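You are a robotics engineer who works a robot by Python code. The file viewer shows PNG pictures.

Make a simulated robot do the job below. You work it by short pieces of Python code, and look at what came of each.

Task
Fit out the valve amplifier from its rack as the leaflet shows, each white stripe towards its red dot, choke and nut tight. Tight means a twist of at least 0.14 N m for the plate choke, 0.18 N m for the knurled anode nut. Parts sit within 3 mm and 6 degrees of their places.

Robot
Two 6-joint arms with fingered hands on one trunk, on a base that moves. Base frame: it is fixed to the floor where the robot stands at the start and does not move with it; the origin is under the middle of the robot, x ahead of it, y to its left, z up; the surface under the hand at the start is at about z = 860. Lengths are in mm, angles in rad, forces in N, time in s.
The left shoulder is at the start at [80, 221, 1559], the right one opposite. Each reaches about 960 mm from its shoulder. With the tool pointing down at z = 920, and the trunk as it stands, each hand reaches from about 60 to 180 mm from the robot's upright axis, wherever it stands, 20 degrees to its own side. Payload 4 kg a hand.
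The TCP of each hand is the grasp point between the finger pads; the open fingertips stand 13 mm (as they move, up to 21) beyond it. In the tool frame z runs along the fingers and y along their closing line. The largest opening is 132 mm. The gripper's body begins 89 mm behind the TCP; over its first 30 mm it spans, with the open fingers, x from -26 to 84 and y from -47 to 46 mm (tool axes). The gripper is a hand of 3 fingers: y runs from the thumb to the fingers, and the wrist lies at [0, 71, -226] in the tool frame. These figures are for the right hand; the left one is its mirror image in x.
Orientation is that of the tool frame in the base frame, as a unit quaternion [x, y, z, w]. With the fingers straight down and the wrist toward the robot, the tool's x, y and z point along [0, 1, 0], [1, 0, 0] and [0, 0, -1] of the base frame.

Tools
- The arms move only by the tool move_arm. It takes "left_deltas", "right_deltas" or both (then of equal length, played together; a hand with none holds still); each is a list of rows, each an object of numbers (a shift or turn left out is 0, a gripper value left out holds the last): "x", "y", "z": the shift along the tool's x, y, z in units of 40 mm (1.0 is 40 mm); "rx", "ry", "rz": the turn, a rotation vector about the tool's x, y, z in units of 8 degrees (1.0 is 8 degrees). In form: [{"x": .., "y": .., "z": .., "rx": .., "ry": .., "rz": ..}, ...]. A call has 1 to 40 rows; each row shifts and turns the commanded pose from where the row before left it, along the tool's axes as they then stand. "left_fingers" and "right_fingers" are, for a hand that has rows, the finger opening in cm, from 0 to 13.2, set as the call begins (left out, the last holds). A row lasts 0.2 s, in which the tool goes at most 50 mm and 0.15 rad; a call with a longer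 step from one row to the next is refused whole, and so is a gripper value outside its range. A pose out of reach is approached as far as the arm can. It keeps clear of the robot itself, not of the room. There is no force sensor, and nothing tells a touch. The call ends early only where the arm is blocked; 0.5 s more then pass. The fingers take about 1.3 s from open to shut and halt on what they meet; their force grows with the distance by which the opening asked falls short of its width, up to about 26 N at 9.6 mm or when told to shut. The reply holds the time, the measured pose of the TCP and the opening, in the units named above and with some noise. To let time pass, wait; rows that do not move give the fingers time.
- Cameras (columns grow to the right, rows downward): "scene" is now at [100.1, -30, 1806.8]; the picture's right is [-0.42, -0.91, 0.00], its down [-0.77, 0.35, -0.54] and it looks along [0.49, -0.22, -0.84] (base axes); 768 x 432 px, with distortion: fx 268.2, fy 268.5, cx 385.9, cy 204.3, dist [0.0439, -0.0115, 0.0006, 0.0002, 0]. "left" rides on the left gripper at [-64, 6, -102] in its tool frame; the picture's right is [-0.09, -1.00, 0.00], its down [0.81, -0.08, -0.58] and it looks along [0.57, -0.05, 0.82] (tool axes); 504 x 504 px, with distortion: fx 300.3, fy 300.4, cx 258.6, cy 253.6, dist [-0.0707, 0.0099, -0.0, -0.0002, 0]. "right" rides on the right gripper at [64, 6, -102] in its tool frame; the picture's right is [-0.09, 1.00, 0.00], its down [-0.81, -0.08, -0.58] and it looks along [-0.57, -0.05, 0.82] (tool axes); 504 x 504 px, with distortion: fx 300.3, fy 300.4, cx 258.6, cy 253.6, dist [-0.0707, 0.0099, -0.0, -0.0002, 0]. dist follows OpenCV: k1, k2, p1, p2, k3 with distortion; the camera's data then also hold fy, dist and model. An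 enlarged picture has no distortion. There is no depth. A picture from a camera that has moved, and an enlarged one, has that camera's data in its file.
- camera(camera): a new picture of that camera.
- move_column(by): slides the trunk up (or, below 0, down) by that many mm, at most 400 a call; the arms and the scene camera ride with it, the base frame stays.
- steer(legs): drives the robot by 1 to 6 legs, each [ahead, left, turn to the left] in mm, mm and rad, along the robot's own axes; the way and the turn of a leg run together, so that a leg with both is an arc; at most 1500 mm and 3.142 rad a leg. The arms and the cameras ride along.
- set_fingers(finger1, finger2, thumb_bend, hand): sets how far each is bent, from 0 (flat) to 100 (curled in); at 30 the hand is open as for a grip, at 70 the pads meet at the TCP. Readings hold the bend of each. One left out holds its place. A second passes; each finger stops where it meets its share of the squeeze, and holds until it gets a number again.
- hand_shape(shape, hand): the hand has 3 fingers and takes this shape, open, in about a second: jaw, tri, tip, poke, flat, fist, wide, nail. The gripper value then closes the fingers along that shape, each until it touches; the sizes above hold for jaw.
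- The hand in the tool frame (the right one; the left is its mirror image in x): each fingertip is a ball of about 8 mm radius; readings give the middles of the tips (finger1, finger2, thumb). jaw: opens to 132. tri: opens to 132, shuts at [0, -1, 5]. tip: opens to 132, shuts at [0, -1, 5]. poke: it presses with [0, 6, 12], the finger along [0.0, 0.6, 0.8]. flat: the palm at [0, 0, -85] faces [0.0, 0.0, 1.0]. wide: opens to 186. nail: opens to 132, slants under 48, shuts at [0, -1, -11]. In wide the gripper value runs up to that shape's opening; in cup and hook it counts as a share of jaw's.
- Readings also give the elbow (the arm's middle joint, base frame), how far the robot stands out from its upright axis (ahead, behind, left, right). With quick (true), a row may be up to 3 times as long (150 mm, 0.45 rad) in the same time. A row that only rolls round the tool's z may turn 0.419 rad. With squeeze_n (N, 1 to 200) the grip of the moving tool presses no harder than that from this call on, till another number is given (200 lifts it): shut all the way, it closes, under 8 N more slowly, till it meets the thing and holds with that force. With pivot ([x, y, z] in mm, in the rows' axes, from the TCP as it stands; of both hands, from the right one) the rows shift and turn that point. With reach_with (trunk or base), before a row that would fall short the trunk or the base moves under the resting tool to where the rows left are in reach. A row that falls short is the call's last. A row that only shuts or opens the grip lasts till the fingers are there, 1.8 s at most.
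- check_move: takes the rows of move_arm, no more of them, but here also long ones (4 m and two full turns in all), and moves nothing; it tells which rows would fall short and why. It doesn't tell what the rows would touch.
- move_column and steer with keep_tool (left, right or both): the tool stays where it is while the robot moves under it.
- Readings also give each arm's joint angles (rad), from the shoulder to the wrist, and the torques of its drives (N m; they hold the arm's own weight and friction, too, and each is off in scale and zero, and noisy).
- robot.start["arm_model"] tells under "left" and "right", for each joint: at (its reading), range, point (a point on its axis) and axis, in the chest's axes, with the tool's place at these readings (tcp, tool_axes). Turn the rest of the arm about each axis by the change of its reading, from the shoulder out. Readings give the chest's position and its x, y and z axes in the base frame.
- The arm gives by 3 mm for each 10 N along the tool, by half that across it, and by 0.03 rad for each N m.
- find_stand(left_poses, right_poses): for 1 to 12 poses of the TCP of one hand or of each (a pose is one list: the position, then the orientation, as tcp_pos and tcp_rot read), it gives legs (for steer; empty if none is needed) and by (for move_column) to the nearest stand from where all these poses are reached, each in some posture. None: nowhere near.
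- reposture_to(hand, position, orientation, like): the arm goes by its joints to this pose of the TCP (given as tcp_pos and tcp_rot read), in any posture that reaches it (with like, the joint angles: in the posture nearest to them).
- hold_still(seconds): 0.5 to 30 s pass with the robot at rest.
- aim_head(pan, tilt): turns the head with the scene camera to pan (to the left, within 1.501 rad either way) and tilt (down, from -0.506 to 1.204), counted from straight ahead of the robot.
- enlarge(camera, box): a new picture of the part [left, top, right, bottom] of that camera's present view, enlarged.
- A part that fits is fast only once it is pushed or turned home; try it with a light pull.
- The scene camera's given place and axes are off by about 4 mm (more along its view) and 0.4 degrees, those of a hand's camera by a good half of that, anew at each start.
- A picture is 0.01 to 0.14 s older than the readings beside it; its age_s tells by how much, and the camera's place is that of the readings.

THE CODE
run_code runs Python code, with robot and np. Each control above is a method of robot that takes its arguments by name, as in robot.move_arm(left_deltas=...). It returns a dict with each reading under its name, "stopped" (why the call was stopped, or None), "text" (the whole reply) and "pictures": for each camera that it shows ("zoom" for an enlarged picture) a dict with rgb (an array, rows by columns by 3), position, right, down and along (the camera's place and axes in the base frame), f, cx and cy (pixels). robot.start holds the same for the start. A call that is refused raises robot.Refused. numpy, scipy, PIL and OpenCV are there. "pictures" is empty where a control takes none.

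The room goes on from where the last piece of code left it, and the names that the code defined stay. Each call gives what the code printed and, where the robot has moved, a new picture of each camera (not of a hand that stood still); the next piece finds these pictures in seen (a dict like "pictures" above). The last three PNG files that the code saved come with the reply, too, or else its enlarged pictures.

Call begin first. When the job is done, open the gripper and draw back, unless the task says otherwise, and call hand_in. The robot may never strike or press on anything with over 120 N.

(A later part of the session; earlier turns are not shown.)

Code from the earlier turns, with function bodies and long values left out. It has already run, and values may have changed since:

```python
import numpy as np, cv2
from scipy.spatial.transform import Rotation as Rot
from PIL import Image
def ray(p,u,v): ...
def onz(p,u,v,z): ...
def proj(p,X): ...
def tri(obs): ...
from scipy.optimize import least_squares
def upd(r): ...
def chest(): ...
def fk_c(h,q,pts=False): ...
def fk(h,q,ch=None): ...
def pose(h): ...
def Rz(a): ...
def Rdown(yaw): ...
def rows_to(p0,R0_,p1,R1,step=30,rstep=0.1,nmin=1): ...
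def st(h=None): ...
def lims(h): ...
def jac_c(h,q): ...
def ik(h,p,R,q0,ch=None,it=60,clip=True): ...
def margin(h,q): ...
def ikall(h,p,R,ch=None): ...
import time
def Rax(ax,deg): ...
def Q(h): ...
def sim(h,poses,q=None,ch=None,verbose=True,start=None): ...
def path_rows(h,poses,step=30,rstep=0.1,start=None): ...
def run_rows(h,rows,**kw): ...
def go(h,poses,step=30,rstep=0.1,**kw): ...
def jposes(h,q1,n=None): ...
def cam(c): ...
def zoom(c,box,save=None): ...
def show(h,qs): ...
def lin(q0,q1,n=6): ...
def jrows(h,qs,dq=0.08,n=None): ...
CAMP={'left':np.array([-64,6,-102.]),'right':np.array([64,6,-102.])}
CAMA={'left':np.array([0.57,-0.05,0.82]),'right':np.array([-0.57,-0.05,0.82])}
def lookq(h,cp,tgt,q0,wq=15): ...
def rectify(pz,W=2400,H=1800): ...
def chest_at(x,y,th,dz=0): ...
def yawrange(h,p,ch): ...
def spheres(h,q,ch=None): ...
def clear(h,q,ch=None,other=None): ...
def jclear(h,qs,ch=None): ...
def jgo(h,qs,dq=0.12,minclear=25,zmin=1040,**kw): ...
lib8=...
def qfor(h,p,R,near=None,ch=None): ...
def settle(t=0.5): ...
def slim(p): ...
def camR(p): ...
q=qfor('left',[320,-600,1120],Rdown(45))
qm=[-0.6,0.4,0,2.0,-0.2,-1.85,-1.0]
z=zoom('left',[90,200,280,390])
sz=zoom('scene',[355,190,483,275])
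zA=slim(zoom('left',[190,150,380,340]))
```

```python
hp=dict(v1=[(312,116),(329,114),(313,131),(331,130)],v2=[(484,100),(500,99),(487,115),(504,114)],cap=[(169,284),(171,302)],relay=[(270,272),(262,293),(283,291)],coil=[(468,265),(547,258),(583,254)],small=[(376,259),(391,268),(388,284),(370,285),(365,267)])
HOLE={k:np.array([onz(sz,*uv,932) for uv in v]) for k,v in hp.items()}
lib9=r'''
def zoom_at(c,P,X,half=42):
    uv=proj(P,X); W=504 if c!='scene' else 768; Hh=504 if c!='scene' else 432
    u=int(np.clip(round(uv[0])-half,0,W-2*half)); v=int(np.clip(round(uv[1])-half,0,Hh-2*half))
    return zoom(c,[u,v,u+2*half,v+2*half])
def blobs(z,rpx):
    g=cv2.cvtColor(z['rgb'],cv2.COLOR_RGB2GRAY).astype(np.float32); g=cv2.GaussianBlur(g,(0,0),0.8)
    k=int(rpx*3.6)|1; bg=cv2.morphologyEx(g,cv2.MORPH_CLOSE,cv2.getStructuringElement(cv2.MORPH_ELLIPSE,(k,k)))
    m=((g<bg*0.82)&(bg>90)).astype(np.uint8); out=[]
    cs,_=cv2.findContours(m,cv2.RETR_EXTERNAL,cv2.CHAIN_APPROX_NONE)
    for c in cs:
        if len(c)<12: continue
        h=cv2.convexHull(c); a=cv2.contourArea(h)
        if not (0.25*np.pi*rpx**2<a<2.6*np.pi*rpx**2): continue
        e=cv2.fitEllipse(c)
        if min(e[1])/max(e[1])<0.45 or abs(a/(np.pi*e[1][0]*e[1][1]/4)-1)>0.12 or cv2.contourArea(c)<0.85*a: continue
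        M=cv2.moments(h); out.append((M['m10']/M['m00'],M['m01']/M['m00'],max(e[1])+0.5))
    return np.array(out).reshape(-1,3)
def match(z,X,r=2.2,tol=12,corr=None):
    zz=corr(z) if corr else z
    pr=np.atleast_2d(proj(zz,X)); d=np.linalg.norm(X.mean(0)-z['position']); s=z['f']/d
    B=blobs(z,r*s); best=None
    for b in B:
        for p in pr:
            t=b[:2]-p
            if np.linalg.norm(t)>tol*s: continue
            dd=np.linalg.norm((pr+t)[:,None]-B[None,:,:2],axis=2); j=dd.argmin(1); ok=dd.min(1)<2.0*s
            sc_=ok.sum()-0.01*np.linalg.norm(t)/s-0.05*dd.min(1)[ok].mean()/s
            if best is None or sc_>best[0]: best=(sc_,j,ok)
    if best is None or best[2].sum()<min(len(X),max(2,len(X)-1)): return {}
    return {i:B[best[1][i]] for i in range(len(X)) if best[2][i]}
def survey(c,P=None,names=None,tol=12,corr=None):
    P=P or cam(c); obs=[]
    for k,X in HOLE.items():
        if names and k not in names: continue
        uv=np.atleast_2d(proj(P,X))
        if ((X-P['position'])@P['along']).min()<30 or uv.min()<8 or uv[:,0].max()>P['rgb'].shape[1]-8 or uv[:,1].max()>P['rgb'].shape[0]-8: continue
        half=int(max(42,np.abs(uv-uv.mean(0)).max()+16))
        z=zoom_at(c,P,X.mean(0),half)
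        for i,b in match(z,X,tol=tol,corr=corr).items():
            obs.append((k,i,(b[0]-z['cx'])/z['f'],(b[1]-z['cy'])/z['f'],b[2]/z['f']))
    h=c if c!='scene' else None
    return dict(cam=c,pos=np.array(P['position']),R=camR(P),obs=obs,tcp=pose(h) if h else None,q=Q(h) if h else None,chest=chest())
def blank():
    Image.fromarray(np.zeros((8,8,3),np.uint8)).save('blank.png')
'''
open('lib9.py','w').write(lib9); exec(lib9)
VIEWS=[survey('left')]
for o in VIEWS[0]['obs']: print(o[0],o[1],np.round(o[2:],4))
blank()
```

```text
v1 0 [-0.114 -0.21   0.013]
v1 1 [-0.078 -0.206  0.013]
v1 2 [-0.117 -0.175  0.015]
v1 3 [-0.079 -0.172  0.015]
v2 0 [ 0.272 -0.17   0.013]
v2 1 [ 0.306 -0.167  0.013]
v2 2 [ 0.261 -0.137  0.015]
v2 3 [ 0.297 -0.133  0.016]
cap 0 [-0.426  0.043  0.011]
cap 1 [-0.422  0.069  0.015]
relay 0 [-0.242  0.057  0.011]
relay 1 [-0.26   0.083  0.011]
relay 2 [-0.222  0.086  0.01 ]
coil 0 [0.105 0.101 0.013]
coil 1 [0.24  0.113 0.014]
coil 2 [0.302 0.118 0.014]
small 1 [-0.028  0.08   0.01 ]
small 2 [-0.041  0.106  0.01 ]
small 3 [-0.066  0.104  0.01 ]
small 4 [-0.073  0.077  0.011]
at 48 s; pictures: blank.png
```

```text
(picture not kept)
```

```python
lib10=r'''
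def cclear(h,poses):
    q=Q(h); p0,Ra=pose(h); D=[]; err=0; mg=9
    for p1,R1 in poses:
        p1=np.array(p1,float); rv=Rot.from_matrix(Ra.T@R1).as_rotvec(); n=int(max(1,np.linalg.norm(p1-p0)/30,np.linalg.norm(rv)/0.12))
        for i in range(1,n+1):
            q,e=ik(h,p0+(p1-p0)*i/n,Ra@Rot.from_rotvec(rv*i/n).as_matrix(),q); err=max(err,e); mg=min(mg,margin(h,q)); D.append(clear(h,q))
        p0,Ra=p1,R1
    c={k:round(min(d[k] for d in D)) for k in D[0]}; c['err']=round(err,1); c['margin']=round(mg,2); return c
def cgo(h,poses,step=30,rstep=0.1,minclear=20,quiet=True,**kw):
    c=cclear(h,poses)
    if not quiet: print(c)
    assert c['err']<1.0 and min(c['leaf'],c['wall'],c['arm'])>minclear, c
    return go(h,poses,step,rstep,**kw)
def viewpose(h,tgt,yaw,z,off=0):
    R=Rdown(yaw); a=R@CAMA[h]; cz=z+102; c=np.array(tgt,float)-a*(tgt[2]-cz)/a[2]; p=c-R@CAMP[h]
    return p+off*R[:,0]*(1 if h=='left' else -1),R
'''
open('lib10.py','w').write(lib10); exec(lib10)
AC=np.array([225,-510,932.])
for yaw,zz,off,dy in ((45,1070,20,0),(70,1080,30,0),(20,1080,0,0),(0,1060,40,0),(45,1100,80,0),(60,1120,-20,0)):
    p,R=viewpose('left',AC,yaw,zz,off)
    try:
        cgo('left',[(p,R)]); settle(); v=survey('left'); VIEWS.append(v); print(yaw,p.round(),len(v['obs']))
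    except AssertionError as e: print('skip',yaw,e)
blank()
```

```text
45 [ 290. -562. 1070.] 16
70 [ 303. -529. 1080.] 12
20 [ 271. -610. 1080.] 16
0 [ 233. -566. 1060.] 16
45 [ 263. -533. 1100.] 12
60 [ 367. -579. 1120.] 16
at 61 s; pictures: scene, left, blank.png
```

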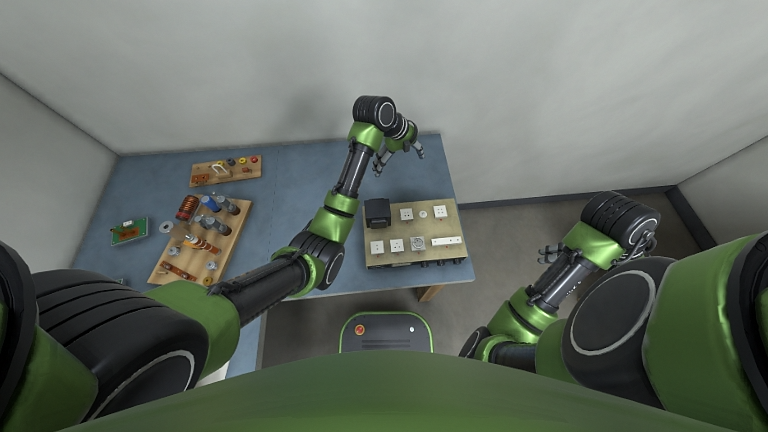

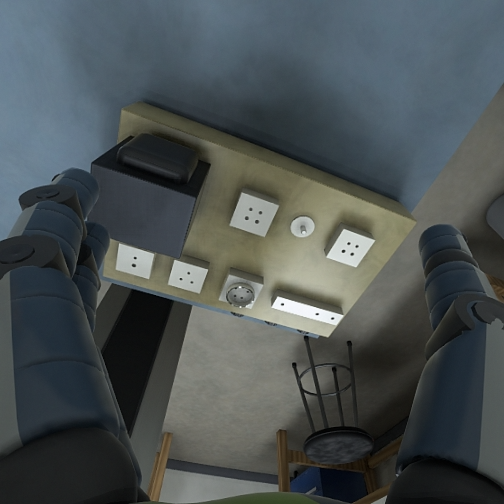

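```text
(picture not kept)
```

```python
p,R=viewpose('left',AC,180,1100,30); q=qfor('left',p,R); print(p,q)
qm=(Q('left')+q)/2; qm[5]=-1.85
show('left',lin(Q('left'),qm,3)+lin(qm,q,3))
jgo('left',[qm,q]); settle(); v=survey('left'); VIEWS.append(v); print(len(v['obs']))
for yaw,zz,off in ((200,1070,40),(165,1070,20),(135,1080,40),(115,1070,60),(135,1120,0),(150,1060,80),(190,1060,80)):
    p,R=viewpose('left',AC,yaw,zz,off)
    try:
        cgo('left',[(p,R)]); settle(); v=survey('left'); VIEWS.append(v); print(yaw,p.round(),len(v['obs']))
    except AssertionError as e: print('skip',yaw,e)
blank()
```

```text
[ 214.537 -416.317 1100.   ] None
Traceback (most recent call last):
  File "code29", line 3, in <module>
    qm=(Q('left')+q)/2; qm[5]=-1.85
        ~~~~~~~~~^~
TypeError: unsupported operand type(s) for +: 'float' and 'NoneType'
at 61 s; pictures: none, as the robot has not moved
```

```python
p,R=viewpose('left',AC,150,1100,30); q=qfor('left',p,R); print(p,q)
qm=(Q('left')+q)/2; qm[5]=-1.85
show('left',lin(Q('left'),qm,3)+lin(qm,q,3))
jgo('left',[qm,q]); settle(); v=survey('left'); VIEWS.append(v); print(len(v['obs']))
for yaw,zz,off in ((165,1070,20),(180,1055,60),(135,1080,40),(115,1070,60),(135,1120,0),(150,1060,80),(185,1050,100)):
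    p,R=viewpose('left',AC,yaw,zz,off)
    try:
        cgo('left',[(p,R)]); settle(); v=survey('left'); VIEWS.append(v); print(yaw,p.round(),len(v['obs']))
    except AssertionError as e: print('skip',yaw,e)
blank()
```

```text
[ 262.78  -423.636 1100.   ] [-0.847  0.048  0.     2.049 -0.662 -1.767 -2.166]
[-0.4   0.41  0.    1.61  0.48 -1.5   2.44] tcp [ 366. -576. 1122.] fing [ 403. -512. 1116.] thumb [ 328. -641. 1117.] elbow [ 315. -202. 1231.] wrist [ 401. -515. 1347.]
[-0.48  0.35  0.    1.68  0.29 -1.62  1.67] tcp [ 401. -584. 1122.] fing [ 467. -556. 1143.] thumb [ 340. -614. 1093.] elbow [ 298. -185. 1221.] wrist [ 360. -502. 1340.]
[-0.55  0.29  0.    1.76  0.1  -1.73  0.9 ] tcp [ 385. -602. 1139.] fing [ 438. -620. 1188.] thumb [ 337. -590. 1083.] elbow [ 283. -166. 1211.] wrist [ 322. -485. 1335.]
[-0.63  0.23  0.    1.83 -0.09 -1.85  0.14] tcp [ 327. -596. 1138.] fing [ 335. -644. 1193.] thumb [ 321. -555. 1075.] elbow [ 272. -146. 1203.] wrist [ 287. -465. 1330.]
[-0.63  0.23  0.    1.83 -0.09 -1.85  0.14] tcp [ 327. -596. 1138.] fing [ 335. -644. 1193.] thumb [ 321. -555. 1075.] elbow [ 272. -146. 1203.] wrist [ 287. -465. 1330.]
[-0.7   0.17  0.    1.9  -0.28 -1.82 -0.63] tcp [ 264. -570. 1129.] fing [ 220. -610. 1174.] thumb [ 306. -537. 1077.] elbow [ 263. -124. 1196.] wrist [ 255. -442. 1327.]
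[-0.77  0.11  0.    1.98 -0.47 -1.79 -1.4 ] tcp [ 236. -504. 1106.] fing [ 165. -509. 1124.] thumb [ 307. -502. 1080.] elbow [ 258. -101. 1191.] wrist [ 226. -416. 1326.]
[-0.85  0.05  0.    2.05 -0.66 -1.77 -2.17] tcp [ 263. -424. 1100.] fing [ 199. -387. 1095.] thumb [ 328. -461. 1095.] elbow [ 256.  -78. 1186.] wrist [ 202. -388. 1326.]
clear {'leaf': 225, 'wall': 230, 'z': 1066, 'arm': 181}
11
165 [ 238. -428. 1070.] 11
180 [ 217. -478. 1055.] 14
135 [ 268. -454. 1080.] 11
115 [ 260. -484. 1070.] 13
135 [ 314. -404. 1120.] 14
150 [ 226. -492. 1060.] 14
185 [ 219. -522. 1050.] 11
at 84 s; pictures: scene, left, blank.png
```

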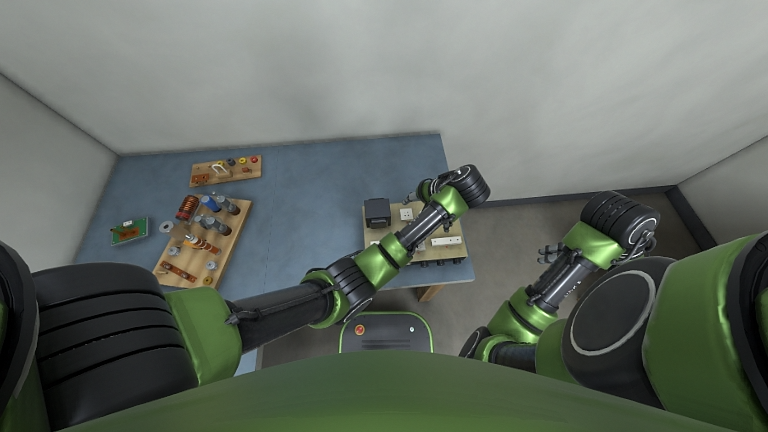

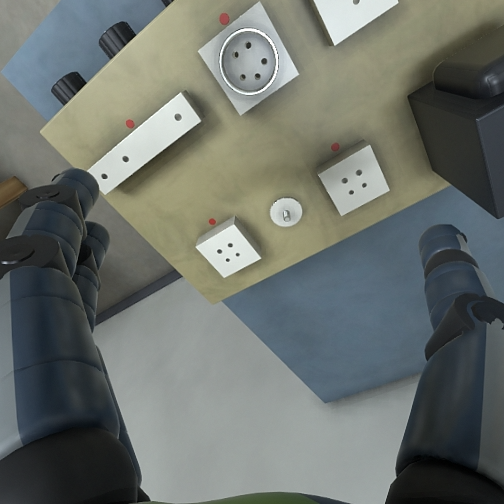

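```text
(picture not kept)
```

```python
keys=[(k,i) for k in HOLE for i in range(len(HOLE[k]))]
def ba(views,pervw=False,usef=True):
    X0=np.array([HOLE[k][i] for k,i in keys]); nX=X0.size
    def f(x,ret=False):
        X=x[7:7+nX].reshape(-1,3); dR=Rot.from_rotvec(x[:3]/1000).as_matrix(); res=[];per=[]
        for j,v in enumerate(views):
            R=v['R']@dR; c=v['pos']+v['R']@x[3:6]
            if pervw:
                e=x[7+nX+6*j:13+nX+6*j]; c=c+e[:3]; R=Rot.from_rotvec(e[3:]/1000).as_matrix()@R
            idx=[keys.index((o[0],o[1])) for o in v['obs']]; ob=np.array([o[2:4] for o in v['obs']])
            Y=(X[idx]-c)@R; r=(Y[:,:2]/Y[:,2:]*(1+x[6]/1000*usef)-ob)*Y[:,2:]; per.append(r); res.append(r.ravel()/0.08)
            if pervw: res.append(np.r_[e[:3]/0.3,e[3:]/1.5])
        res.append(x[6:7]/5)
        return per if ret else np.concatenate(res)
    x0=np.r_[np.zeros(7),X0.ravel(),np.zeros(6*len(views) if pervw else 0)]
    r=least_squares(f,x0,loss='soft_l1',f_scale=2); return r.x,f(r.x,True)
x,per=ba(VIEWS)
print(x[:7]); 
for r in per: print(r.mean(0),r.std(0))
x2,per2=ba(VIEWS,True); print(x2[:7]); nX=3*len(keys)
print(x2[7+nX:].reshape(-1,6)); print(np.concatenate(per2).std(0))
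for k,X in zip(keys,x2[7:7+nX].reshape(-1,3)): print(k,X)
for v in VIEWS: print(v['tcp'][1].T@(v['pos']-v['tcp'][0]), Rot.from_matrix(v['tcp'][1].T@v['R']).as_rotvec())
```

```text
[ -6.083  -6.072  -0.706  -1.822  44.34  -65.179  13.84 ]
[ 0.085 -0.017] [0.151 0.121]
[-0.056 -0.113] [0.137 0.093]
[-0.922  0.209] [0.214 0.198]
[ 0.549 -0.172] [0.138 0.135]
[-0.324 -0.225] [0.34  0.164]
[-0.265  0.186] [0.068 0.138]
[-0.206  0.578] [0.227 0.12 ]
[-1.107  0.459] [0.186 0.062]
[ 0.501 -0.245] [0.121 0.075]
[ 0.229 -0.368] [0.163 0.313]
[0.5   1.958] [0.314 0.167]
[0.232 0.919] [0.111 0.367]
[-0.059 -0.397] [0.087 0.242]
[ 0.228 -0.418] [0.169 0.254]
[-0.822  0.072] [0.121 0.197]
[  1.149  -5.291   1.549  -2.327  16.348 -20.028   0.501]
[[-0.008  0.321 -0.524 -0.536  0.474  0.646]
 [ 0.399 -0.085 -0.018  0.805  0.159  0.895]
 [-0.319  0.084 -0.005  2.445 -1.155 -1.845]
 [-0.24  -0.494  0.094 -0.622  0.714  0.17 ]
 [ 0.318 -0.26   0.613 -1.185  0.092 -1.01 ]
 [ 0.002  0.217 -0.265  0.64  -0.222 -0.162]
 [-0.29   0.278  0.28   0.456  0.651 -0.199]
 [-0.118 -0.054  0.81   0.438  1.733 -0.532]
 [ 0.153  0.252 -0.128 -0.661 -1.062  1.768]
 [ 0.13   0.264 -0.335  1.287 -0.552  0.942]
 [ 0.001 -0.214  1.81  -2.887  0.584  0.083]
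 [-0.332 -0.728 -0.184 -0.503  0.111 -0.639]
 [ 0.276  0.214 -0.22   0.351 -0.375 -0.613]
 [ 0.277  0.15  -0.201  0.42  -0.711  0.831]
 [-0.228 -0.237 -0.184  0.355  0.473 -0.315]]
[0.064 0.035]
('v1', 0) [ 299.134 -533.387  961.039]
('v1', 1) [ 291.22  -540.929  961.045]
('v1', 2) [ 291.438 -524.728  961.035]
('v1', 3) [ 282.95  -532.85   961.021]
('v2', 0) [ 212.602 -615.886  961.085]
('v2', 1) [ 204.671 -623.444  961.071]
('v2', 2) [ 204.909 -607.236  961.051]
('v2', 3) [ 196.406 -615.35   961.059]
('cap', 0) [ 300.993 -379.972  960.933]
('cap', 1) [ 292.738 -371.574  961.14 ]
('relay', 0) [ 254.127 -426.244  961.138]
('relay', 1) [ 250.237 -412.057  961.163]
('relay', 2) [ 240.155 -421.685  961.156]
('coil', 0) [ 156.243 -509.867  961.017]
('coil', 1) [ 118.774 -545.601  961.023]
('coil', 2) [ 101.453 -562.092  961.009]
('small', 0) [  99.597 -591.424 1064.221]
('small', 1) [ 196.487 -478.626  961.703]
('small', 2) [ 190.207 -466.972  961.743]
('small', 3) [ 197.324 -460.878  962.376]
('small', 4) [ 208.945 -467.997  962.796]
[ -62.828    5.524 -103.701] [-0.463  0.508 -1.606]
[ -62.041    6.528 -103.746] [-0.463  0.506 -1.606]
[ -62.84     5.741 -103.474] [-0.462  0.51  -1.606]
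[ -61.881    7.045 -102.82 ] [-0.461  0.508 -1.607]
[ -64.136    5.945 -102.72 ] [-0.463  0.512 -1.605]
[ -62.014    5.668 -102.196] [-0.465  0.507 -1.606]
[ -63.477    5.218 -102.7  ] [-0.462  0.506 -1.606]
[ -63.835    5.244 -101.988] [-0.462  0.51  -1.606]
[ -63.316    7.019 -104.917] [-0.465  0.507 -1.605]
[ -61.961    6.754 -103.674] [-0.462  0.507 -1.606]
[ -63.804    7.439 -100.9  ] [-0.461  0.505 -1.605]
[ -63.868    8.47  -102.013] [-0.462  0.512 -1.608]
[ -62.446    5.751 -103.6  ] [-0.464  0.512 -1.608]
[ -63.41     5.995 -102.92 ] [-0.464  0.509 -1.605]
[ -63.35     5.401 -104.277] [-0.464  0.507 -1.606]
at 84 s; pictures: none, as the robot has not moved
```

```python
for v in VIEWS: v['obs']=[o for o in v['obs'] if not (o[0]=='small')]
keys=[(k,i) for k in HOLE if k!='small' for i in range(len(HOLE[k]))]
def ba(views,sp=1.0,sr=3):
    X0=np.array([HOLE[k][i] for k,i in keys]); nX=X0.size
    def f(x,ret=False):
        X=x[7:7+nX].reshape(-1,3); dR=Rot.from_rotvec(x[:3]/1000).as_matrix(); res=[];per=[];ps=[]
        for j,v in enumerate(views):
            R=v['R']@dR; c=v['pos']+v['R']@x[3:6]
            e=x[7+nX+6*j:13+nX+6*j]; c=c+e[:3]; R=Rot.from_rotvec(e[3:]/1000).as_matrix()@R; ps.append((c,R))
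            idx=[keys.index((o[0],o[1])) for o in v['obs']]; ob=np.array([o[2:4] for o in v['obs']])
            Y=(X[idx]-c)@R; r=(Y[:,:2]/Y[:,2:]*(1+x[6]/1000)-ob)*Y[:,2:]; per.append(r); res.append(r.ravel()/0.04)
            res.append(np.r_[e[:3]/sp,e[3:]/sr])
        res.append(np.r_[x[6]/3,x[3:6]/2,x[:3]/4])
        return (per,ps) if ret else np.concatenate(res)
    x0=np.r_[np.zeros(7),X0.ravel(),np.zeros(6*len(views))]
    r=least_squares(f,x0); return r.x,*f(r.x,True)
x,per,ps=ba(VIEWS); nX=3*len(keys)
print(x[:7],np.concatenate(per).std(0))
E=x[7+nX:].reshape(-1,6); print(E); print('cam data err std',E.std(0))
T=np.array([np.r_[v['tcp'][1].T@(c-v['tcp'][0]),1000*Rot.from_matrix(v['tcp'][1].T@R@(VIEWS[0]['tcp'][1].T@ps[0][1]).T).as_rotvec()] for v,(c,R) in zip(VIEWS,ps)]); print(T.mean(0),T.std(0))
F=[]
for v,(c,R) in zip(VIEWS,ps):
    p,Rt,_=fk('left',v['q'],v['chest']); F.append(np.r_[Rt.T@(c-p),1000*Rot.from_matrix(Rt.T@R@(VIEWS[0]['tcp'][1].T@ps[0][1]).T).as_rotvec()])
F=np.array(F); print(F.mean(0),F.std(0))
for k,X in zip(keys,x[7:7+nX].reshape(-1,3)): print(k,X)
```

```text
[ 1.205 -3.844  0.641 -2.435  2.429  1.715  0.087] [0.047 0.029]
[[ 0.207  0.903 -1.059 -1.151  0.925  0.826]
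 [ 0.692  0.132 -0.202  0.451  0.82   0.89 ]
 [-0.472 -1.747 -0.174  7.631 -1.646 -4.876]
 [-0.127 -0.1    0.097 -1.539  0.25   0.125]
 [ 0.663 -0.181  0.825 -2.668 -0.042 -0.987]
 [ 0.511  0.278 -0.553 -0.708 -0.208  0.006]
 [-0.88   1.116 -0.077 -0.597  0.185 -0.086]
 [-0.653 -0.58   1.14   1.715  0.64   0.159]
 [-0.105  0.238 -0.379 -2.096 -1.285  2.059]
 [ 0.212  0.653 -0.436 -0.057 -0.167  0.835]
 [-0.488 -0.447  2.256 -1.88  -0.853  0.664]
 [ 0.072 -0.971 -0.222  0.053  0.524 -1.003]
 [ 0.078  0.117 -0.944 -0.351  0.394 -0.877]
 [ 0.66   0.446 -0.287 -0.441  0.077  0.653]
 [-0.367  0.14   0.014  0.271 -0.371  0.072]]
cam data err std [0.486 0.705 0.814 2.327 0.718 1.499]
[ -59.774    8.435 -103.036   -0.957    0.44     0.892] [0.703 0.909 0.757 1.835 1.724 1.452]
[ -61.196    6.079 -101.081   -3.129    0.743    1.056] [2.675 2.048 0.552 2.255 2.285 1.265]
('v1', 0) [ 298.722 -533.328  937.267]
('v1', 1) [ 290.884 -540.818  937.282]
('v1', 2) [ 291.074 -524.753  937.245]
('v1', 3) [ 282.666 -532.82   937.241]
('v2', 0) [ 213.028 -615.262  937.377]
('v2', 1) [ 205.173 -622.766  937.366]
('v2', 2) [ 205.381 -606.698  937.329]
('v2', 3) [ 196.961 -614.754  937.34 ]
('cap', 0) [ 300.334 -381.09   936.836]
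('cap', 1) [ 292.124 -373.138  937.364]
('relay', 0) [ 253.923 -427.148  937.207]
('relay', 1) [ 250.044 -413.078  937.218]
('relay', 2) [ 240.058 -422.641  937.226]
('coil', 0) [ 156.936 -510.205  937.189]
('coil', 1) [ 119.836 -545.692  937.226]
('coil', 2) [ 102.684 -562.069  937.222]
at 84 s; pictures: none, as the robot has not moved
```

```python
CAL={'left':(x[:3].copy(),x[3:6].copy())}
for k,X in zip(keys,x[7:7+nX].reshape(-1,3)): HOLE[k[0]][k[1]]=X
HOLE['small']+= [ -0,0,0]
def corrp(p,c='left'):
    q=dict(p); R=camR(p); rv,dt=CAL.get(c,(np.zeros(3),np.zeros(3)))
    q['position']=np.array(p['position'])+R@dt; R=R@Rot.from_rotvec(rv/1000).as_matrix(); q['right'],q['down'],q['along']=R.T; return q
p1,R1=np.array([230,-480,1130.]),Rdown(150)
cgo('left',[(pose('left')[0]*[1,1,0]+[0,0,1075],Rdown(170)),(p1,R1)])
p2,R2=np.array([850,-10,1130.]),Rdown(125)
q=qfor('left',p2,R2); print(q)
qm=(Q('left')+q)/2; qm[5]=-1.85; qm[3]+=0.2
show('left',lin(Q('left'),qm,3)+lin(qm,q,3))
print(jclear('left',[qm,q]))
```

```text
[ 1.025  0.522  0.     1.461  0.604 -1.606  2.195]
[-0.91  0.23  0.    1.92 -0.69 -1.83 -2.16] tcp [ 228. -477. 1133.] fing [ 164. -440. 1127.] thumb [ 293. -515. 1128.] elbow [ 238. -141. 1202.] wrist [ 167. -440. 1358.]
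[-0.58  0.28  0.    1.91 -0.48 -1.84 -1.43] tcp [ 332. -556. 1162.] fing [ 262. -573. 1180.] thumb [ 401. -543. 1135.] elbow [ 278. -161. 1209.] wrist [ 305. -460. 1376.]
[-0.26  0.33  0.    1.9  -0.26 -1.84 -0.71] tcp [ 507. -572. 1213.] fing [ 479. -620. 1262.] thumb [ 538. -532. 1158.] elbow [ 328. -165. 1216.] wrist [ 445. -435. 1395.]
[ 0.06  0.38  0.    1.89 -0.04 -1.85  0.02] tcp [ 697. -483. 1252.] fing [ 721. -510. 1317.] thumb [ 678. -461. 1183.] elbow [ 381. -151. 1224.] wrist [ 573. -364. 1415.]
[ 0.06  0.38  0.    1.89 -0.04 -1.85  0.02] tcp [ 697. -483. 1252.] fing [ 721. -510. 1317.] thumb [ 678. -461. 1183.] elbow [ 381. -151. 1224.] wrist [ 573. -364. 1415.]
[ 0.38  0.42  0.    1.75  0.17 -1.77  0.74] tcp [ 836. -321. 1216.] fing [ 883. -295. 1267.] thumb [ 797. -349. 1158.] elbow [ 430. -115. 1233.] wrist [ 694. -265. 1396.]
[ 0.7   0.47  0.    1.6   0.39 -1.69  1.47] tcp [ 877. -141. 1162.] fing [ 892.  -71. 1182.] thumb [ 866. -210. 1133.] elbow [ 467.  -62. 1243.] wrist [ 778. -123. 1376.]
[ 1.03  0.52  0.    1.46  0.6  -1.61  2.19] tcp [ 850.  -10. 1130.] fing [ 807.   51. 1125.] thumb [ 893.  -71. 1125.] elbow [ 484.    6. 1253.] wrist [ 809.   48. 1356.]
{'leaf': 107, 'wall': 108, 'z': 1108, 'arm': 153}
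at 86 s; pictures: scene, left
```

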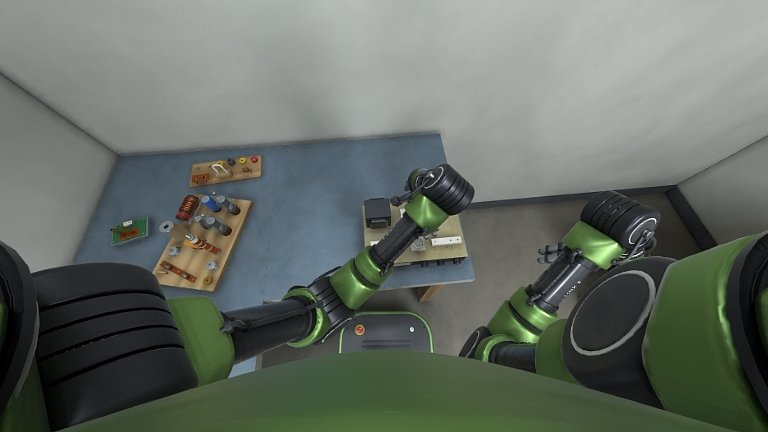

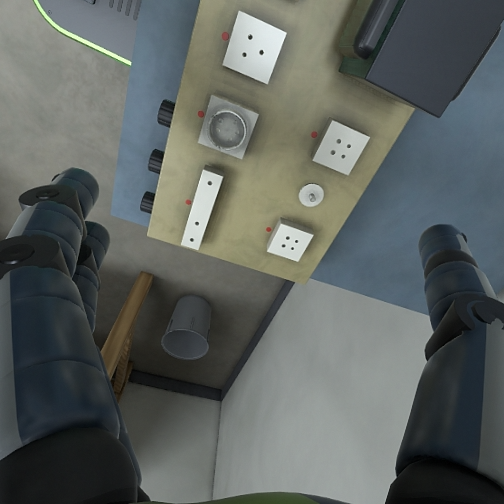

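```python
jgo('left',[qm,q]); settle(); st('left')
RV={}
RV['a']=cam('left')
```

```text
clear {'leaf': 107, 'wall': 108, 'z': 1108, 'arm': 153}
left p [ 852.1  -13.9 1130.8] y [-0.576  0.817  0.006] z [-0.002  0.006 -1.   ] w 131.7 q [1.023, 0.518, 0.0, 1.477, 0.602, -1.613, 2.204]
base [46.4, -99.1, -0.897] chest [48.4, -99.9, 1557.6] t 96.9 stopped None
at 97 s; pictures: scene, left
```

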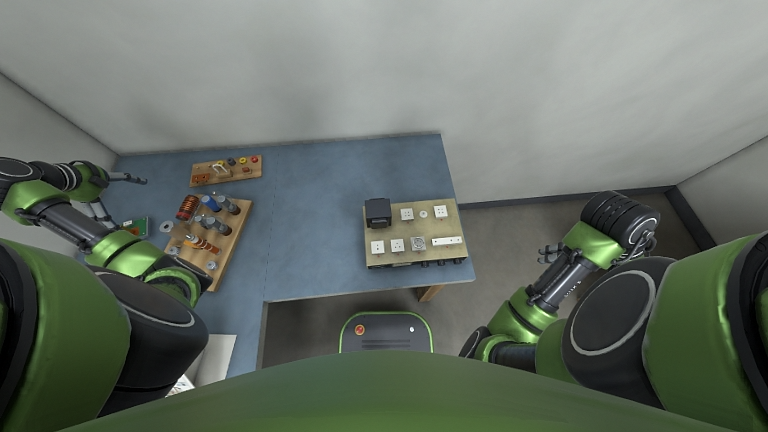

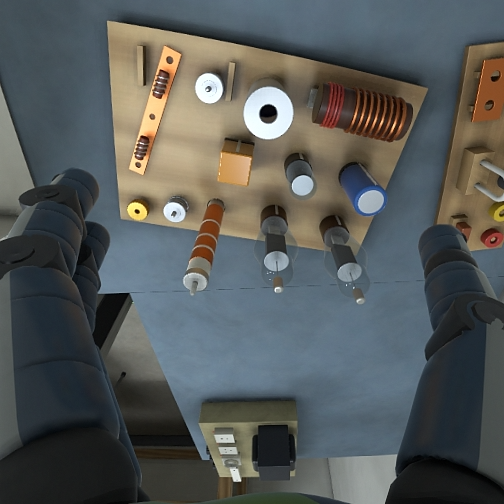

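```python
lib11=r'''
from PIL import ImageDraw
def mosaic(c,box,scale=4,corr=True):
    l,t,r_,b=box; tile=int(504/scale) if c!='scene' else int(432/scale); zs=[]
    nx=max(1,int(np.ceil((r_-l-tile)/(tile*0.8)))+1); ny=max(1,int(np.ceil((b-t-tile)/(tile*0.8)))+1)
    for y in np.linspace(t,max(t,b-tile),ny):
        for x in np.linspace(l,max(l,r_-tile),nx): zs.append(zoom(c,[x,y,int(x)+tile,int(y)+tile]))
    f=(300.3 if c!='scene' else 268.2)*scale
    ext=np.array([[-z['cx']/z['f'],-z['cy']/z['f'],(z['rgb'].shape[1]-1-z['cx'])/z['f'],(z['rgb'].shape[0]-1-z['cy'])/z['f']] for z in zs])
    x0,y0=ext[:,0].min(),ext[:,1].min(); W=int((ext[:,2].max()-x0)*f); H=int((ext[:,3].max()-y0)*f)
    acc=np.zeros((H,W,3),np.float32); wt=np.zeros((H,W),np.float32)
    for z in zs:
        s=f/z['f']; M=np.array([[s,0,-z['cx']*s-x0*f],[0,s,-z['cy']*s-y0*f]])
        h,w=z['rgb'].shape[:2]; w0=np.outer(np.minimum(np.arange(h),np.arange(h)[::-1]),np.minimum(np.arange(w),np.arange(w)[::-1])).astype(np.float32)
        ww=cv2.warpAffine(w0,M,(W,H)); acc+=cv2.warpAffine(z['rgb'].astype(np.float32),M,(W,H),flags=cv2.INTER_CUBIC,borderMode=cv2.BORDER_REPLICATE)*ww[...,None]; wt+=ww
    p=slim(zs[0]); p.update(f=f,cx=-x0*f,cy=-y0*f,rgb=np.clip(acc/np.maximum(wt,1e-6)[...,None],0,255).astype(np.uint8))
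    return corrp(p,c) if corr else p
def save(p,name,pts=None,lines=None,crop=None,k=1,gamma=1.0):
    im=p['rgb']
    if gamma!=1: im=(255*(im/255.)**gamma).astype(np.uint8)
    l,t=(crop[0],crop[1]) if crop else (0,0)
    if crop: im=im[crop[1]:crop[3],crop[0]:crop[2]]
    im=np.ascontiguousarray(cv2.resize(im,None,fx=k,fy=k,interpolation=cv2.INTER_CUBIC))
    T=lambda X:((np.atleast_2d(proj(p,X))-[l,t]+0.5)*k-0.5)
    if pts is not None:
        for u,v in T(pts):
            if abs(u)<1e4 and abs(v)<1e4: cv2.drawMarker(im,(int(round(u)),int(round(v))),(255,0,255),cv2.MARKER_CROSS,9,1)
    for ln in lines or []:
        cv2.polylines(im,[np.round(T(ln)*16).astype(np.int32)],False,(0,255,0),1,cv2.LINE_AA,4)
    Image.fromarray(im).save(name)
def circ(c,r,n=48,R=np.eye(3)):
    a=np.linspace(0,2*np.pi,n+1); return np.array(c)+r*np.c_[np.cos(a),np.sin(a),0*a]@R.T
'''
open('lib11.py','w').write(lib11); exec(lib11)
t=time.time()
RV['a']=mosaic('left',[100,10,440,320],4); save(RV['a'],'a.png'); print(time.time()-t)
```

```text
10.019731760025024
at 97 s; pictures: a.png
```

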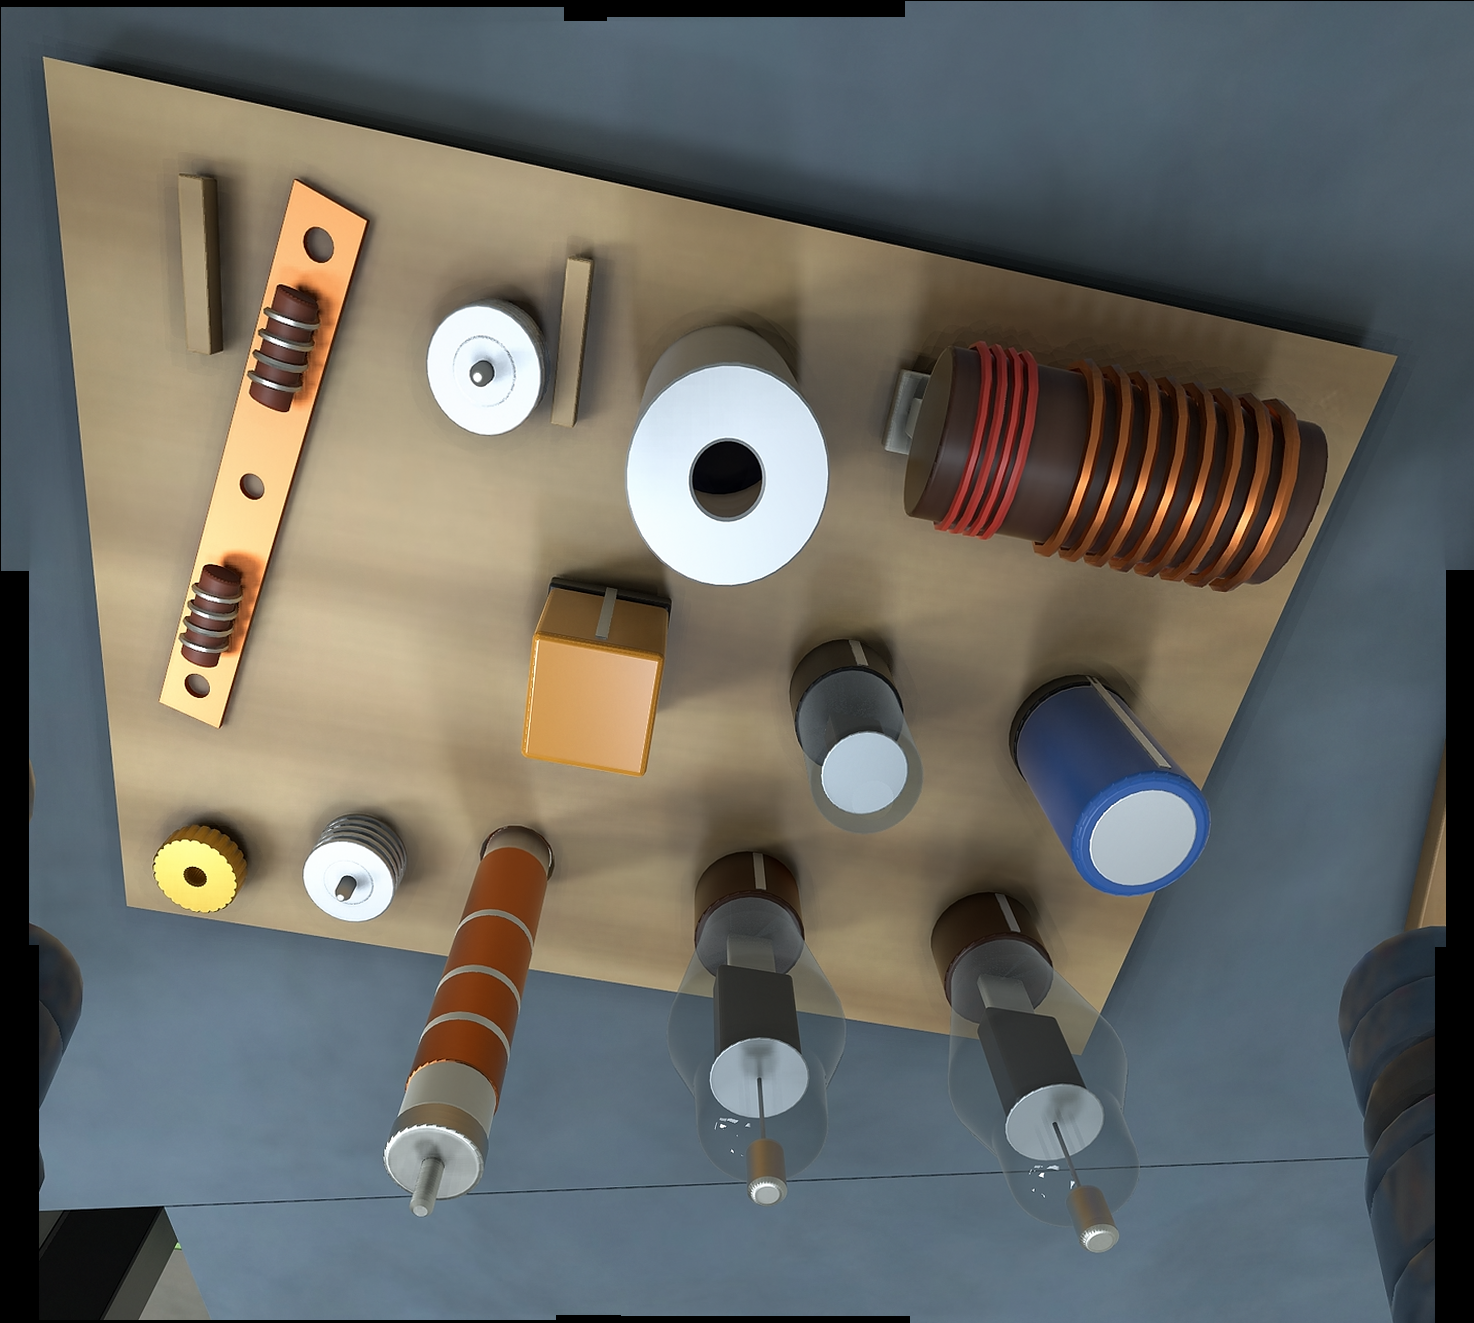

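```python
cgo('left',[([835,-150,1110],Rdown(85))],quiet=False); settle()
RV['b']=mosaic('left',[110,20,430,420],3.5); save(RV['b'],'b.png')
cgo('left',[([770,40,1110],Rdown(160))],quiet=False); settle()
RV['c']=mosaic('left',[80,0,430,380],3.5); save(RV['c'],'c.png')
```

```text
{'leaf': 115, 'wall': 238, 'z': 1088, 'arm': 312, 'err': np.float64(0.0), 'margin': 0.21}
{'leaf': 73, 'wall': 259, 'z': 1088, 'arm': 312, 'err': np.float64(0.0), 'margin': 0.25}
at 103 s; pictures: scene, left, b.png, c.png
```

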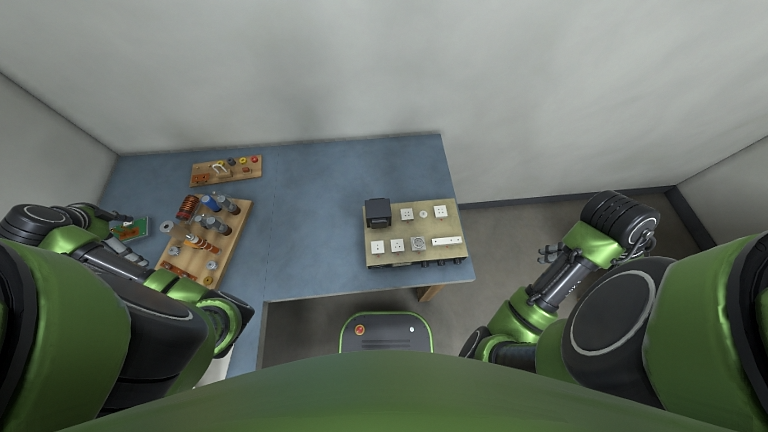

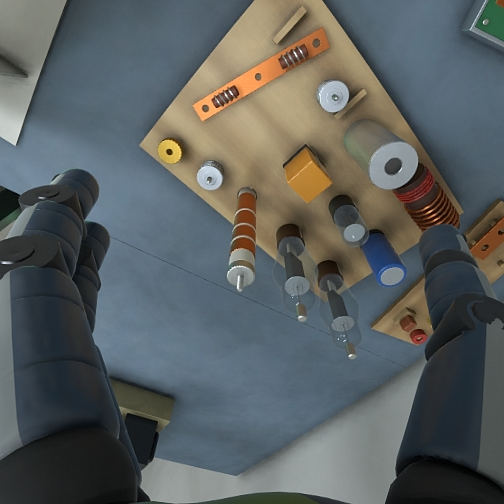

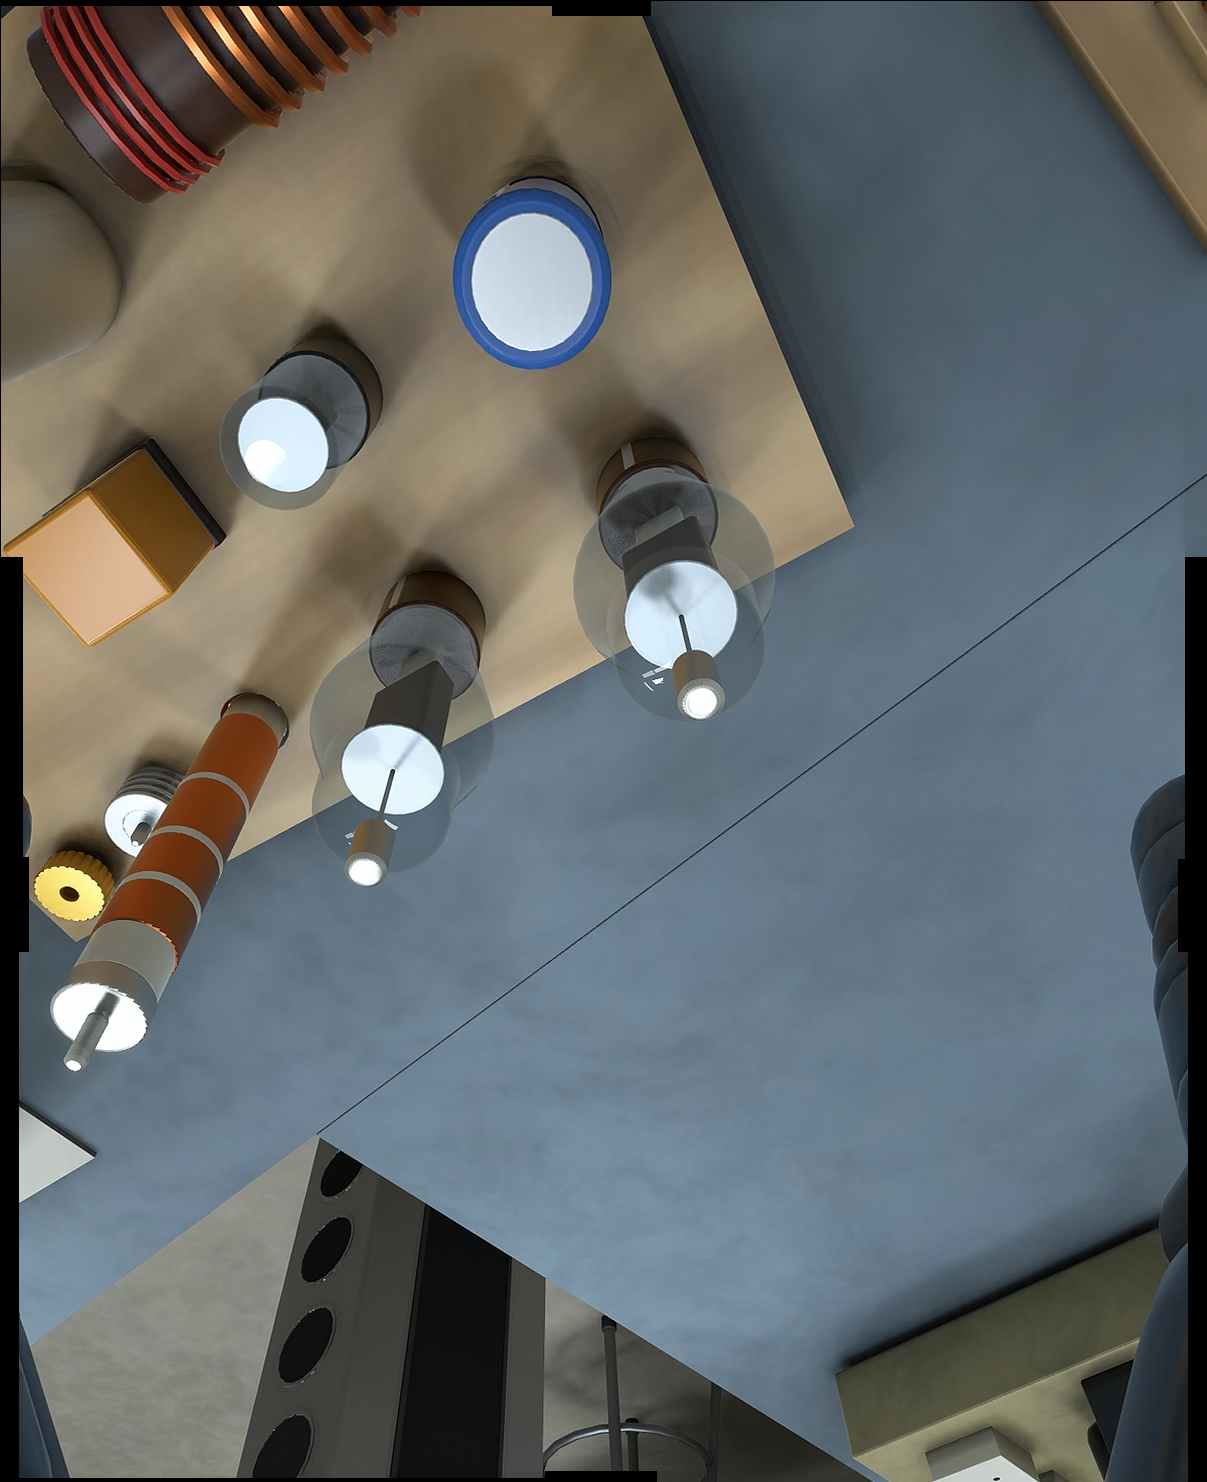

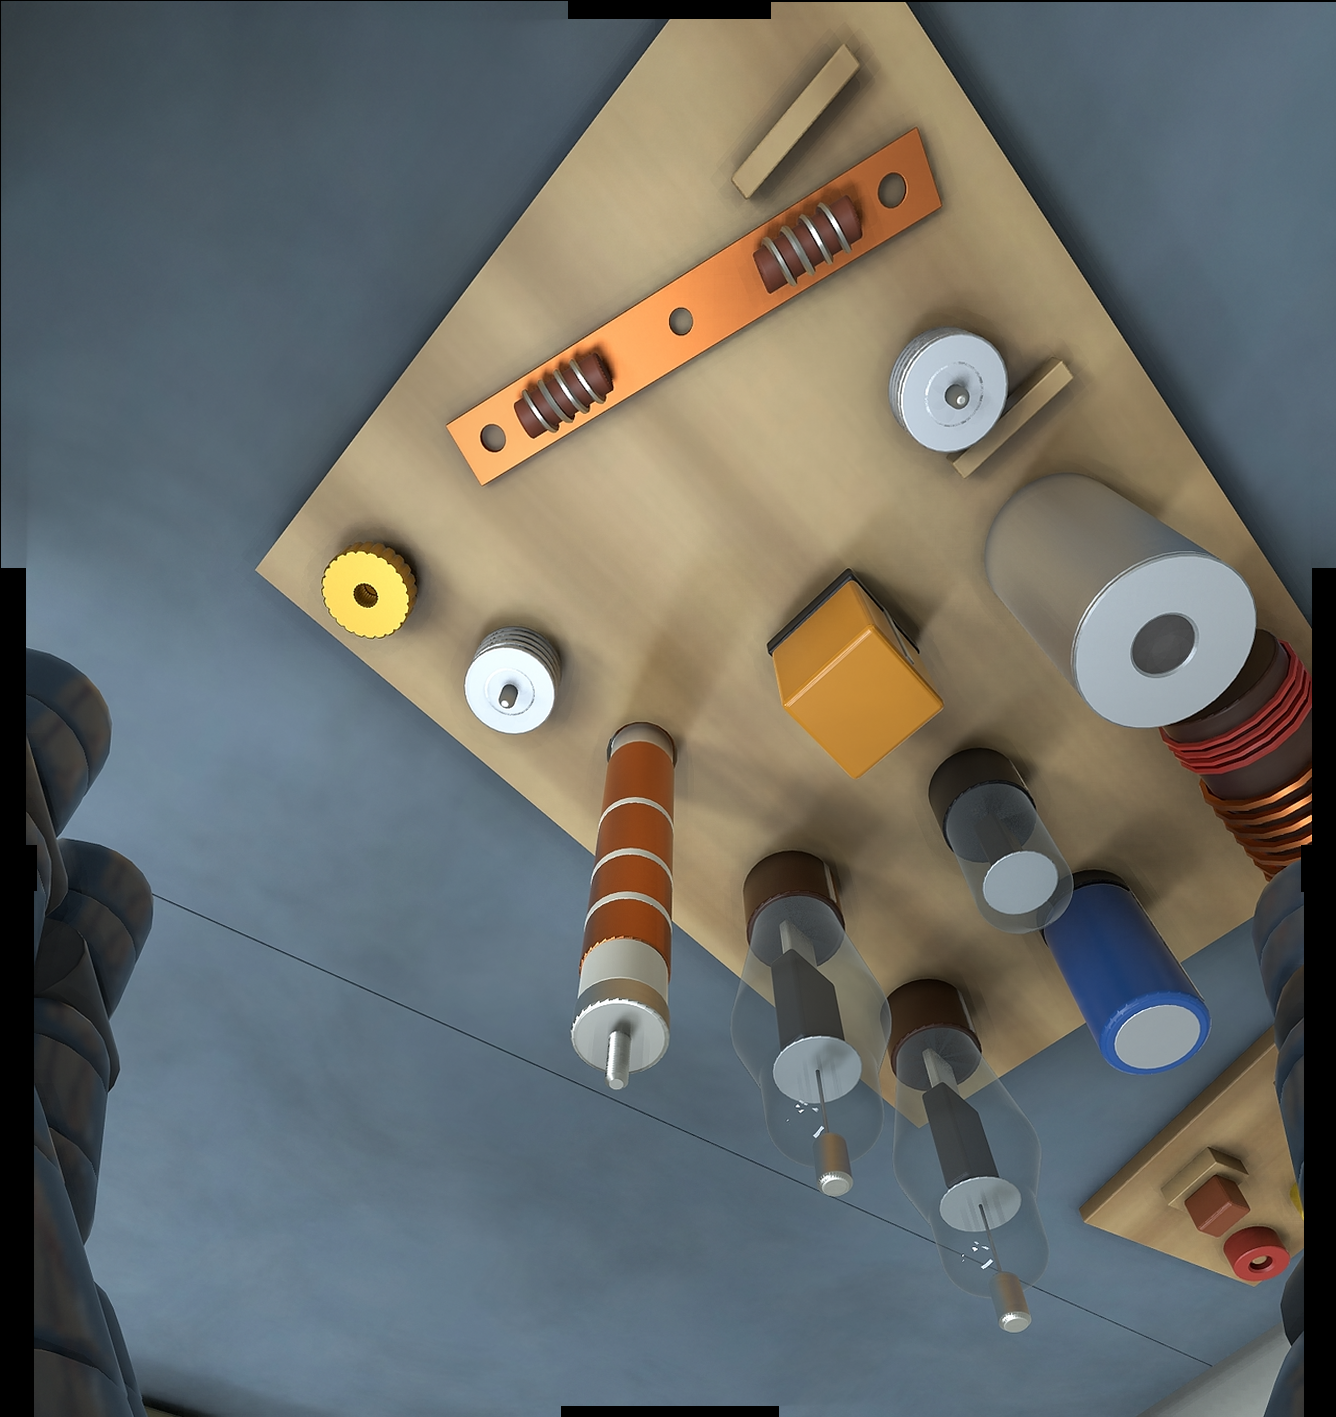

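```python
pts=dict(
 choketip=dict(a=(421,1211),b=(74,1065),c=(617,1084)),
 choketop=dict(a=(434,1162),b=(98,1016),c=(620,1037)),
 v1tip=dict(a=(767,1192),b=(365,871),c=(835,1186)),
 v2tip=dict(a=(1099,1239),b=(700,700),c=(1014,1323)),
 v1mica=dict(a=(759,1077),b=(393,769),c=(817,1069)),
 ecap=dict(a=(1142,837),b=(532,281),c=(1157,1037)),
 smallmica=dict(a=(864,772),b=(283,444),c=(1019,882)),
 nut=dict(a=(195,876),b=(69,893),c=(366,595)),
 capA=dict(a=(349,879),c=(510,689)),capAtip=dict(a=(342,896),c=(507,704)),
 capB=dict(a=(484,369),c=(953,392)),
 can=dict(a=(727,479),c=(1164,645)),
 s0=dict(a=(197,685),c=(493,437)),s1=dict(a=(252,486),c=(681,321)),s2=dict(a=(319,244),c=(892,190)),
 b0=dict(a=(127,906),b=(78,941),c=(256,571)),b1=dict(a=(1082,1055),b=(854,527),c=(920,1127)),
 r0=dict(a=(522,755),b=(90,645),c=(785,706)),r1=dict(a=(644,775),b=(170,597),c=(857,777)),r2=dict(a=(663,654),b=(88,490),c=(941,706)),r3=dict(a=(537,635),c=(872,624)),
)
RK={}
for n,d in pts.items():
    RK[n],e=tri([(RV[k],*uv) for k,uv in d.items()]); print(n,RK[n].round(1),e)
zb=(RK['b0'][2]+RK['b1'][2])/2
for n,uv in dict(b2=(44,57),b3=(1397,356),chokehole=(517,857),v1=(748,897),v2=(990,940),small=(841,685),ecap=(1072,735),can=(720,405)).items(): print(n,onz(RV['a'],*uv,zb))
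d=RK['b1']-RK['b0']; print(np.degrees(np.arctan2(d[1],d[0])),np.linalg.norm(d))
```

```text
choketip [ 730.6  -39.2 1050.3] [0.28, 0.35, 0.07]
choketop [ 730.6  -39.  1035.1] [0.21, 0.49, 0.28]
v1tip [ 767.8 -103.3 1029.9] [0.1, 0.23, 0.32]
v2tip [ 807.4 -171.5 1030. ] [0.18, 0.4, 0.47]
v1mica [ 767.7 -103.3  985.7] [0.07, 0.14, 0.11]
ecap [ 870.7 -138.6  961.1] [0.16, 0.06, 0.12]
smallmica [835.8 -78.7 949.9] [0.08, 0.03, 0.07]
nut [668.5  36.1 902.2] [0.28, 0.37, 0.1]
capA [700.2  -0.4 905.5] [0.0, 0.0]
capAtip [700.7  -0.7 916.9] [0.02, 0.02]
capB [839.3  46.2 905.9] [0.06, 0.06]
can [867.   -5.1 976.5] [0.01, 0.01]
s0 [716.7  64.7 890.2] [0.14, 0.14]
s1 [774.6  78.3 890.3] [0.09, 0.09]
s2 [832.5  92.1 889.9] [0.06, 0.06]
b0 [633.5  48.1 886.8] [0.46, 0.42, 0.15]
b1 [ 798.1 -233.7  888.9] [0.5, 0.48, 0.49]
r0 [779.9 -13.4 937.7] [0.67, 0.37, 0.39]
r1 [795.5 -39.6 939.2] [0.7, 1.03, 0.7]
r2 [822.1 -24.2 937.5] [0.64, 0.3, 0.44]
r3 [806.7   2.4 937.5] [0.37, 0.37]
b2 [822.74  157.279 887.845]
b3 [ 986.346 -125.33   887.845]
chokehole [731.043 -38.431 887.845]
v1 [ 768.061 -103.652  887.845]
v2 [ 808.17  -175.124  887.845]
small [837.025 -77.935 887.845]
ecap [ 870.795 -140.635  887.845]
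can [868.631  -3.591 887.845]
-59.713788895238 326.3207902375177
at 103 s; pictures: none, as the robot has not moved
```

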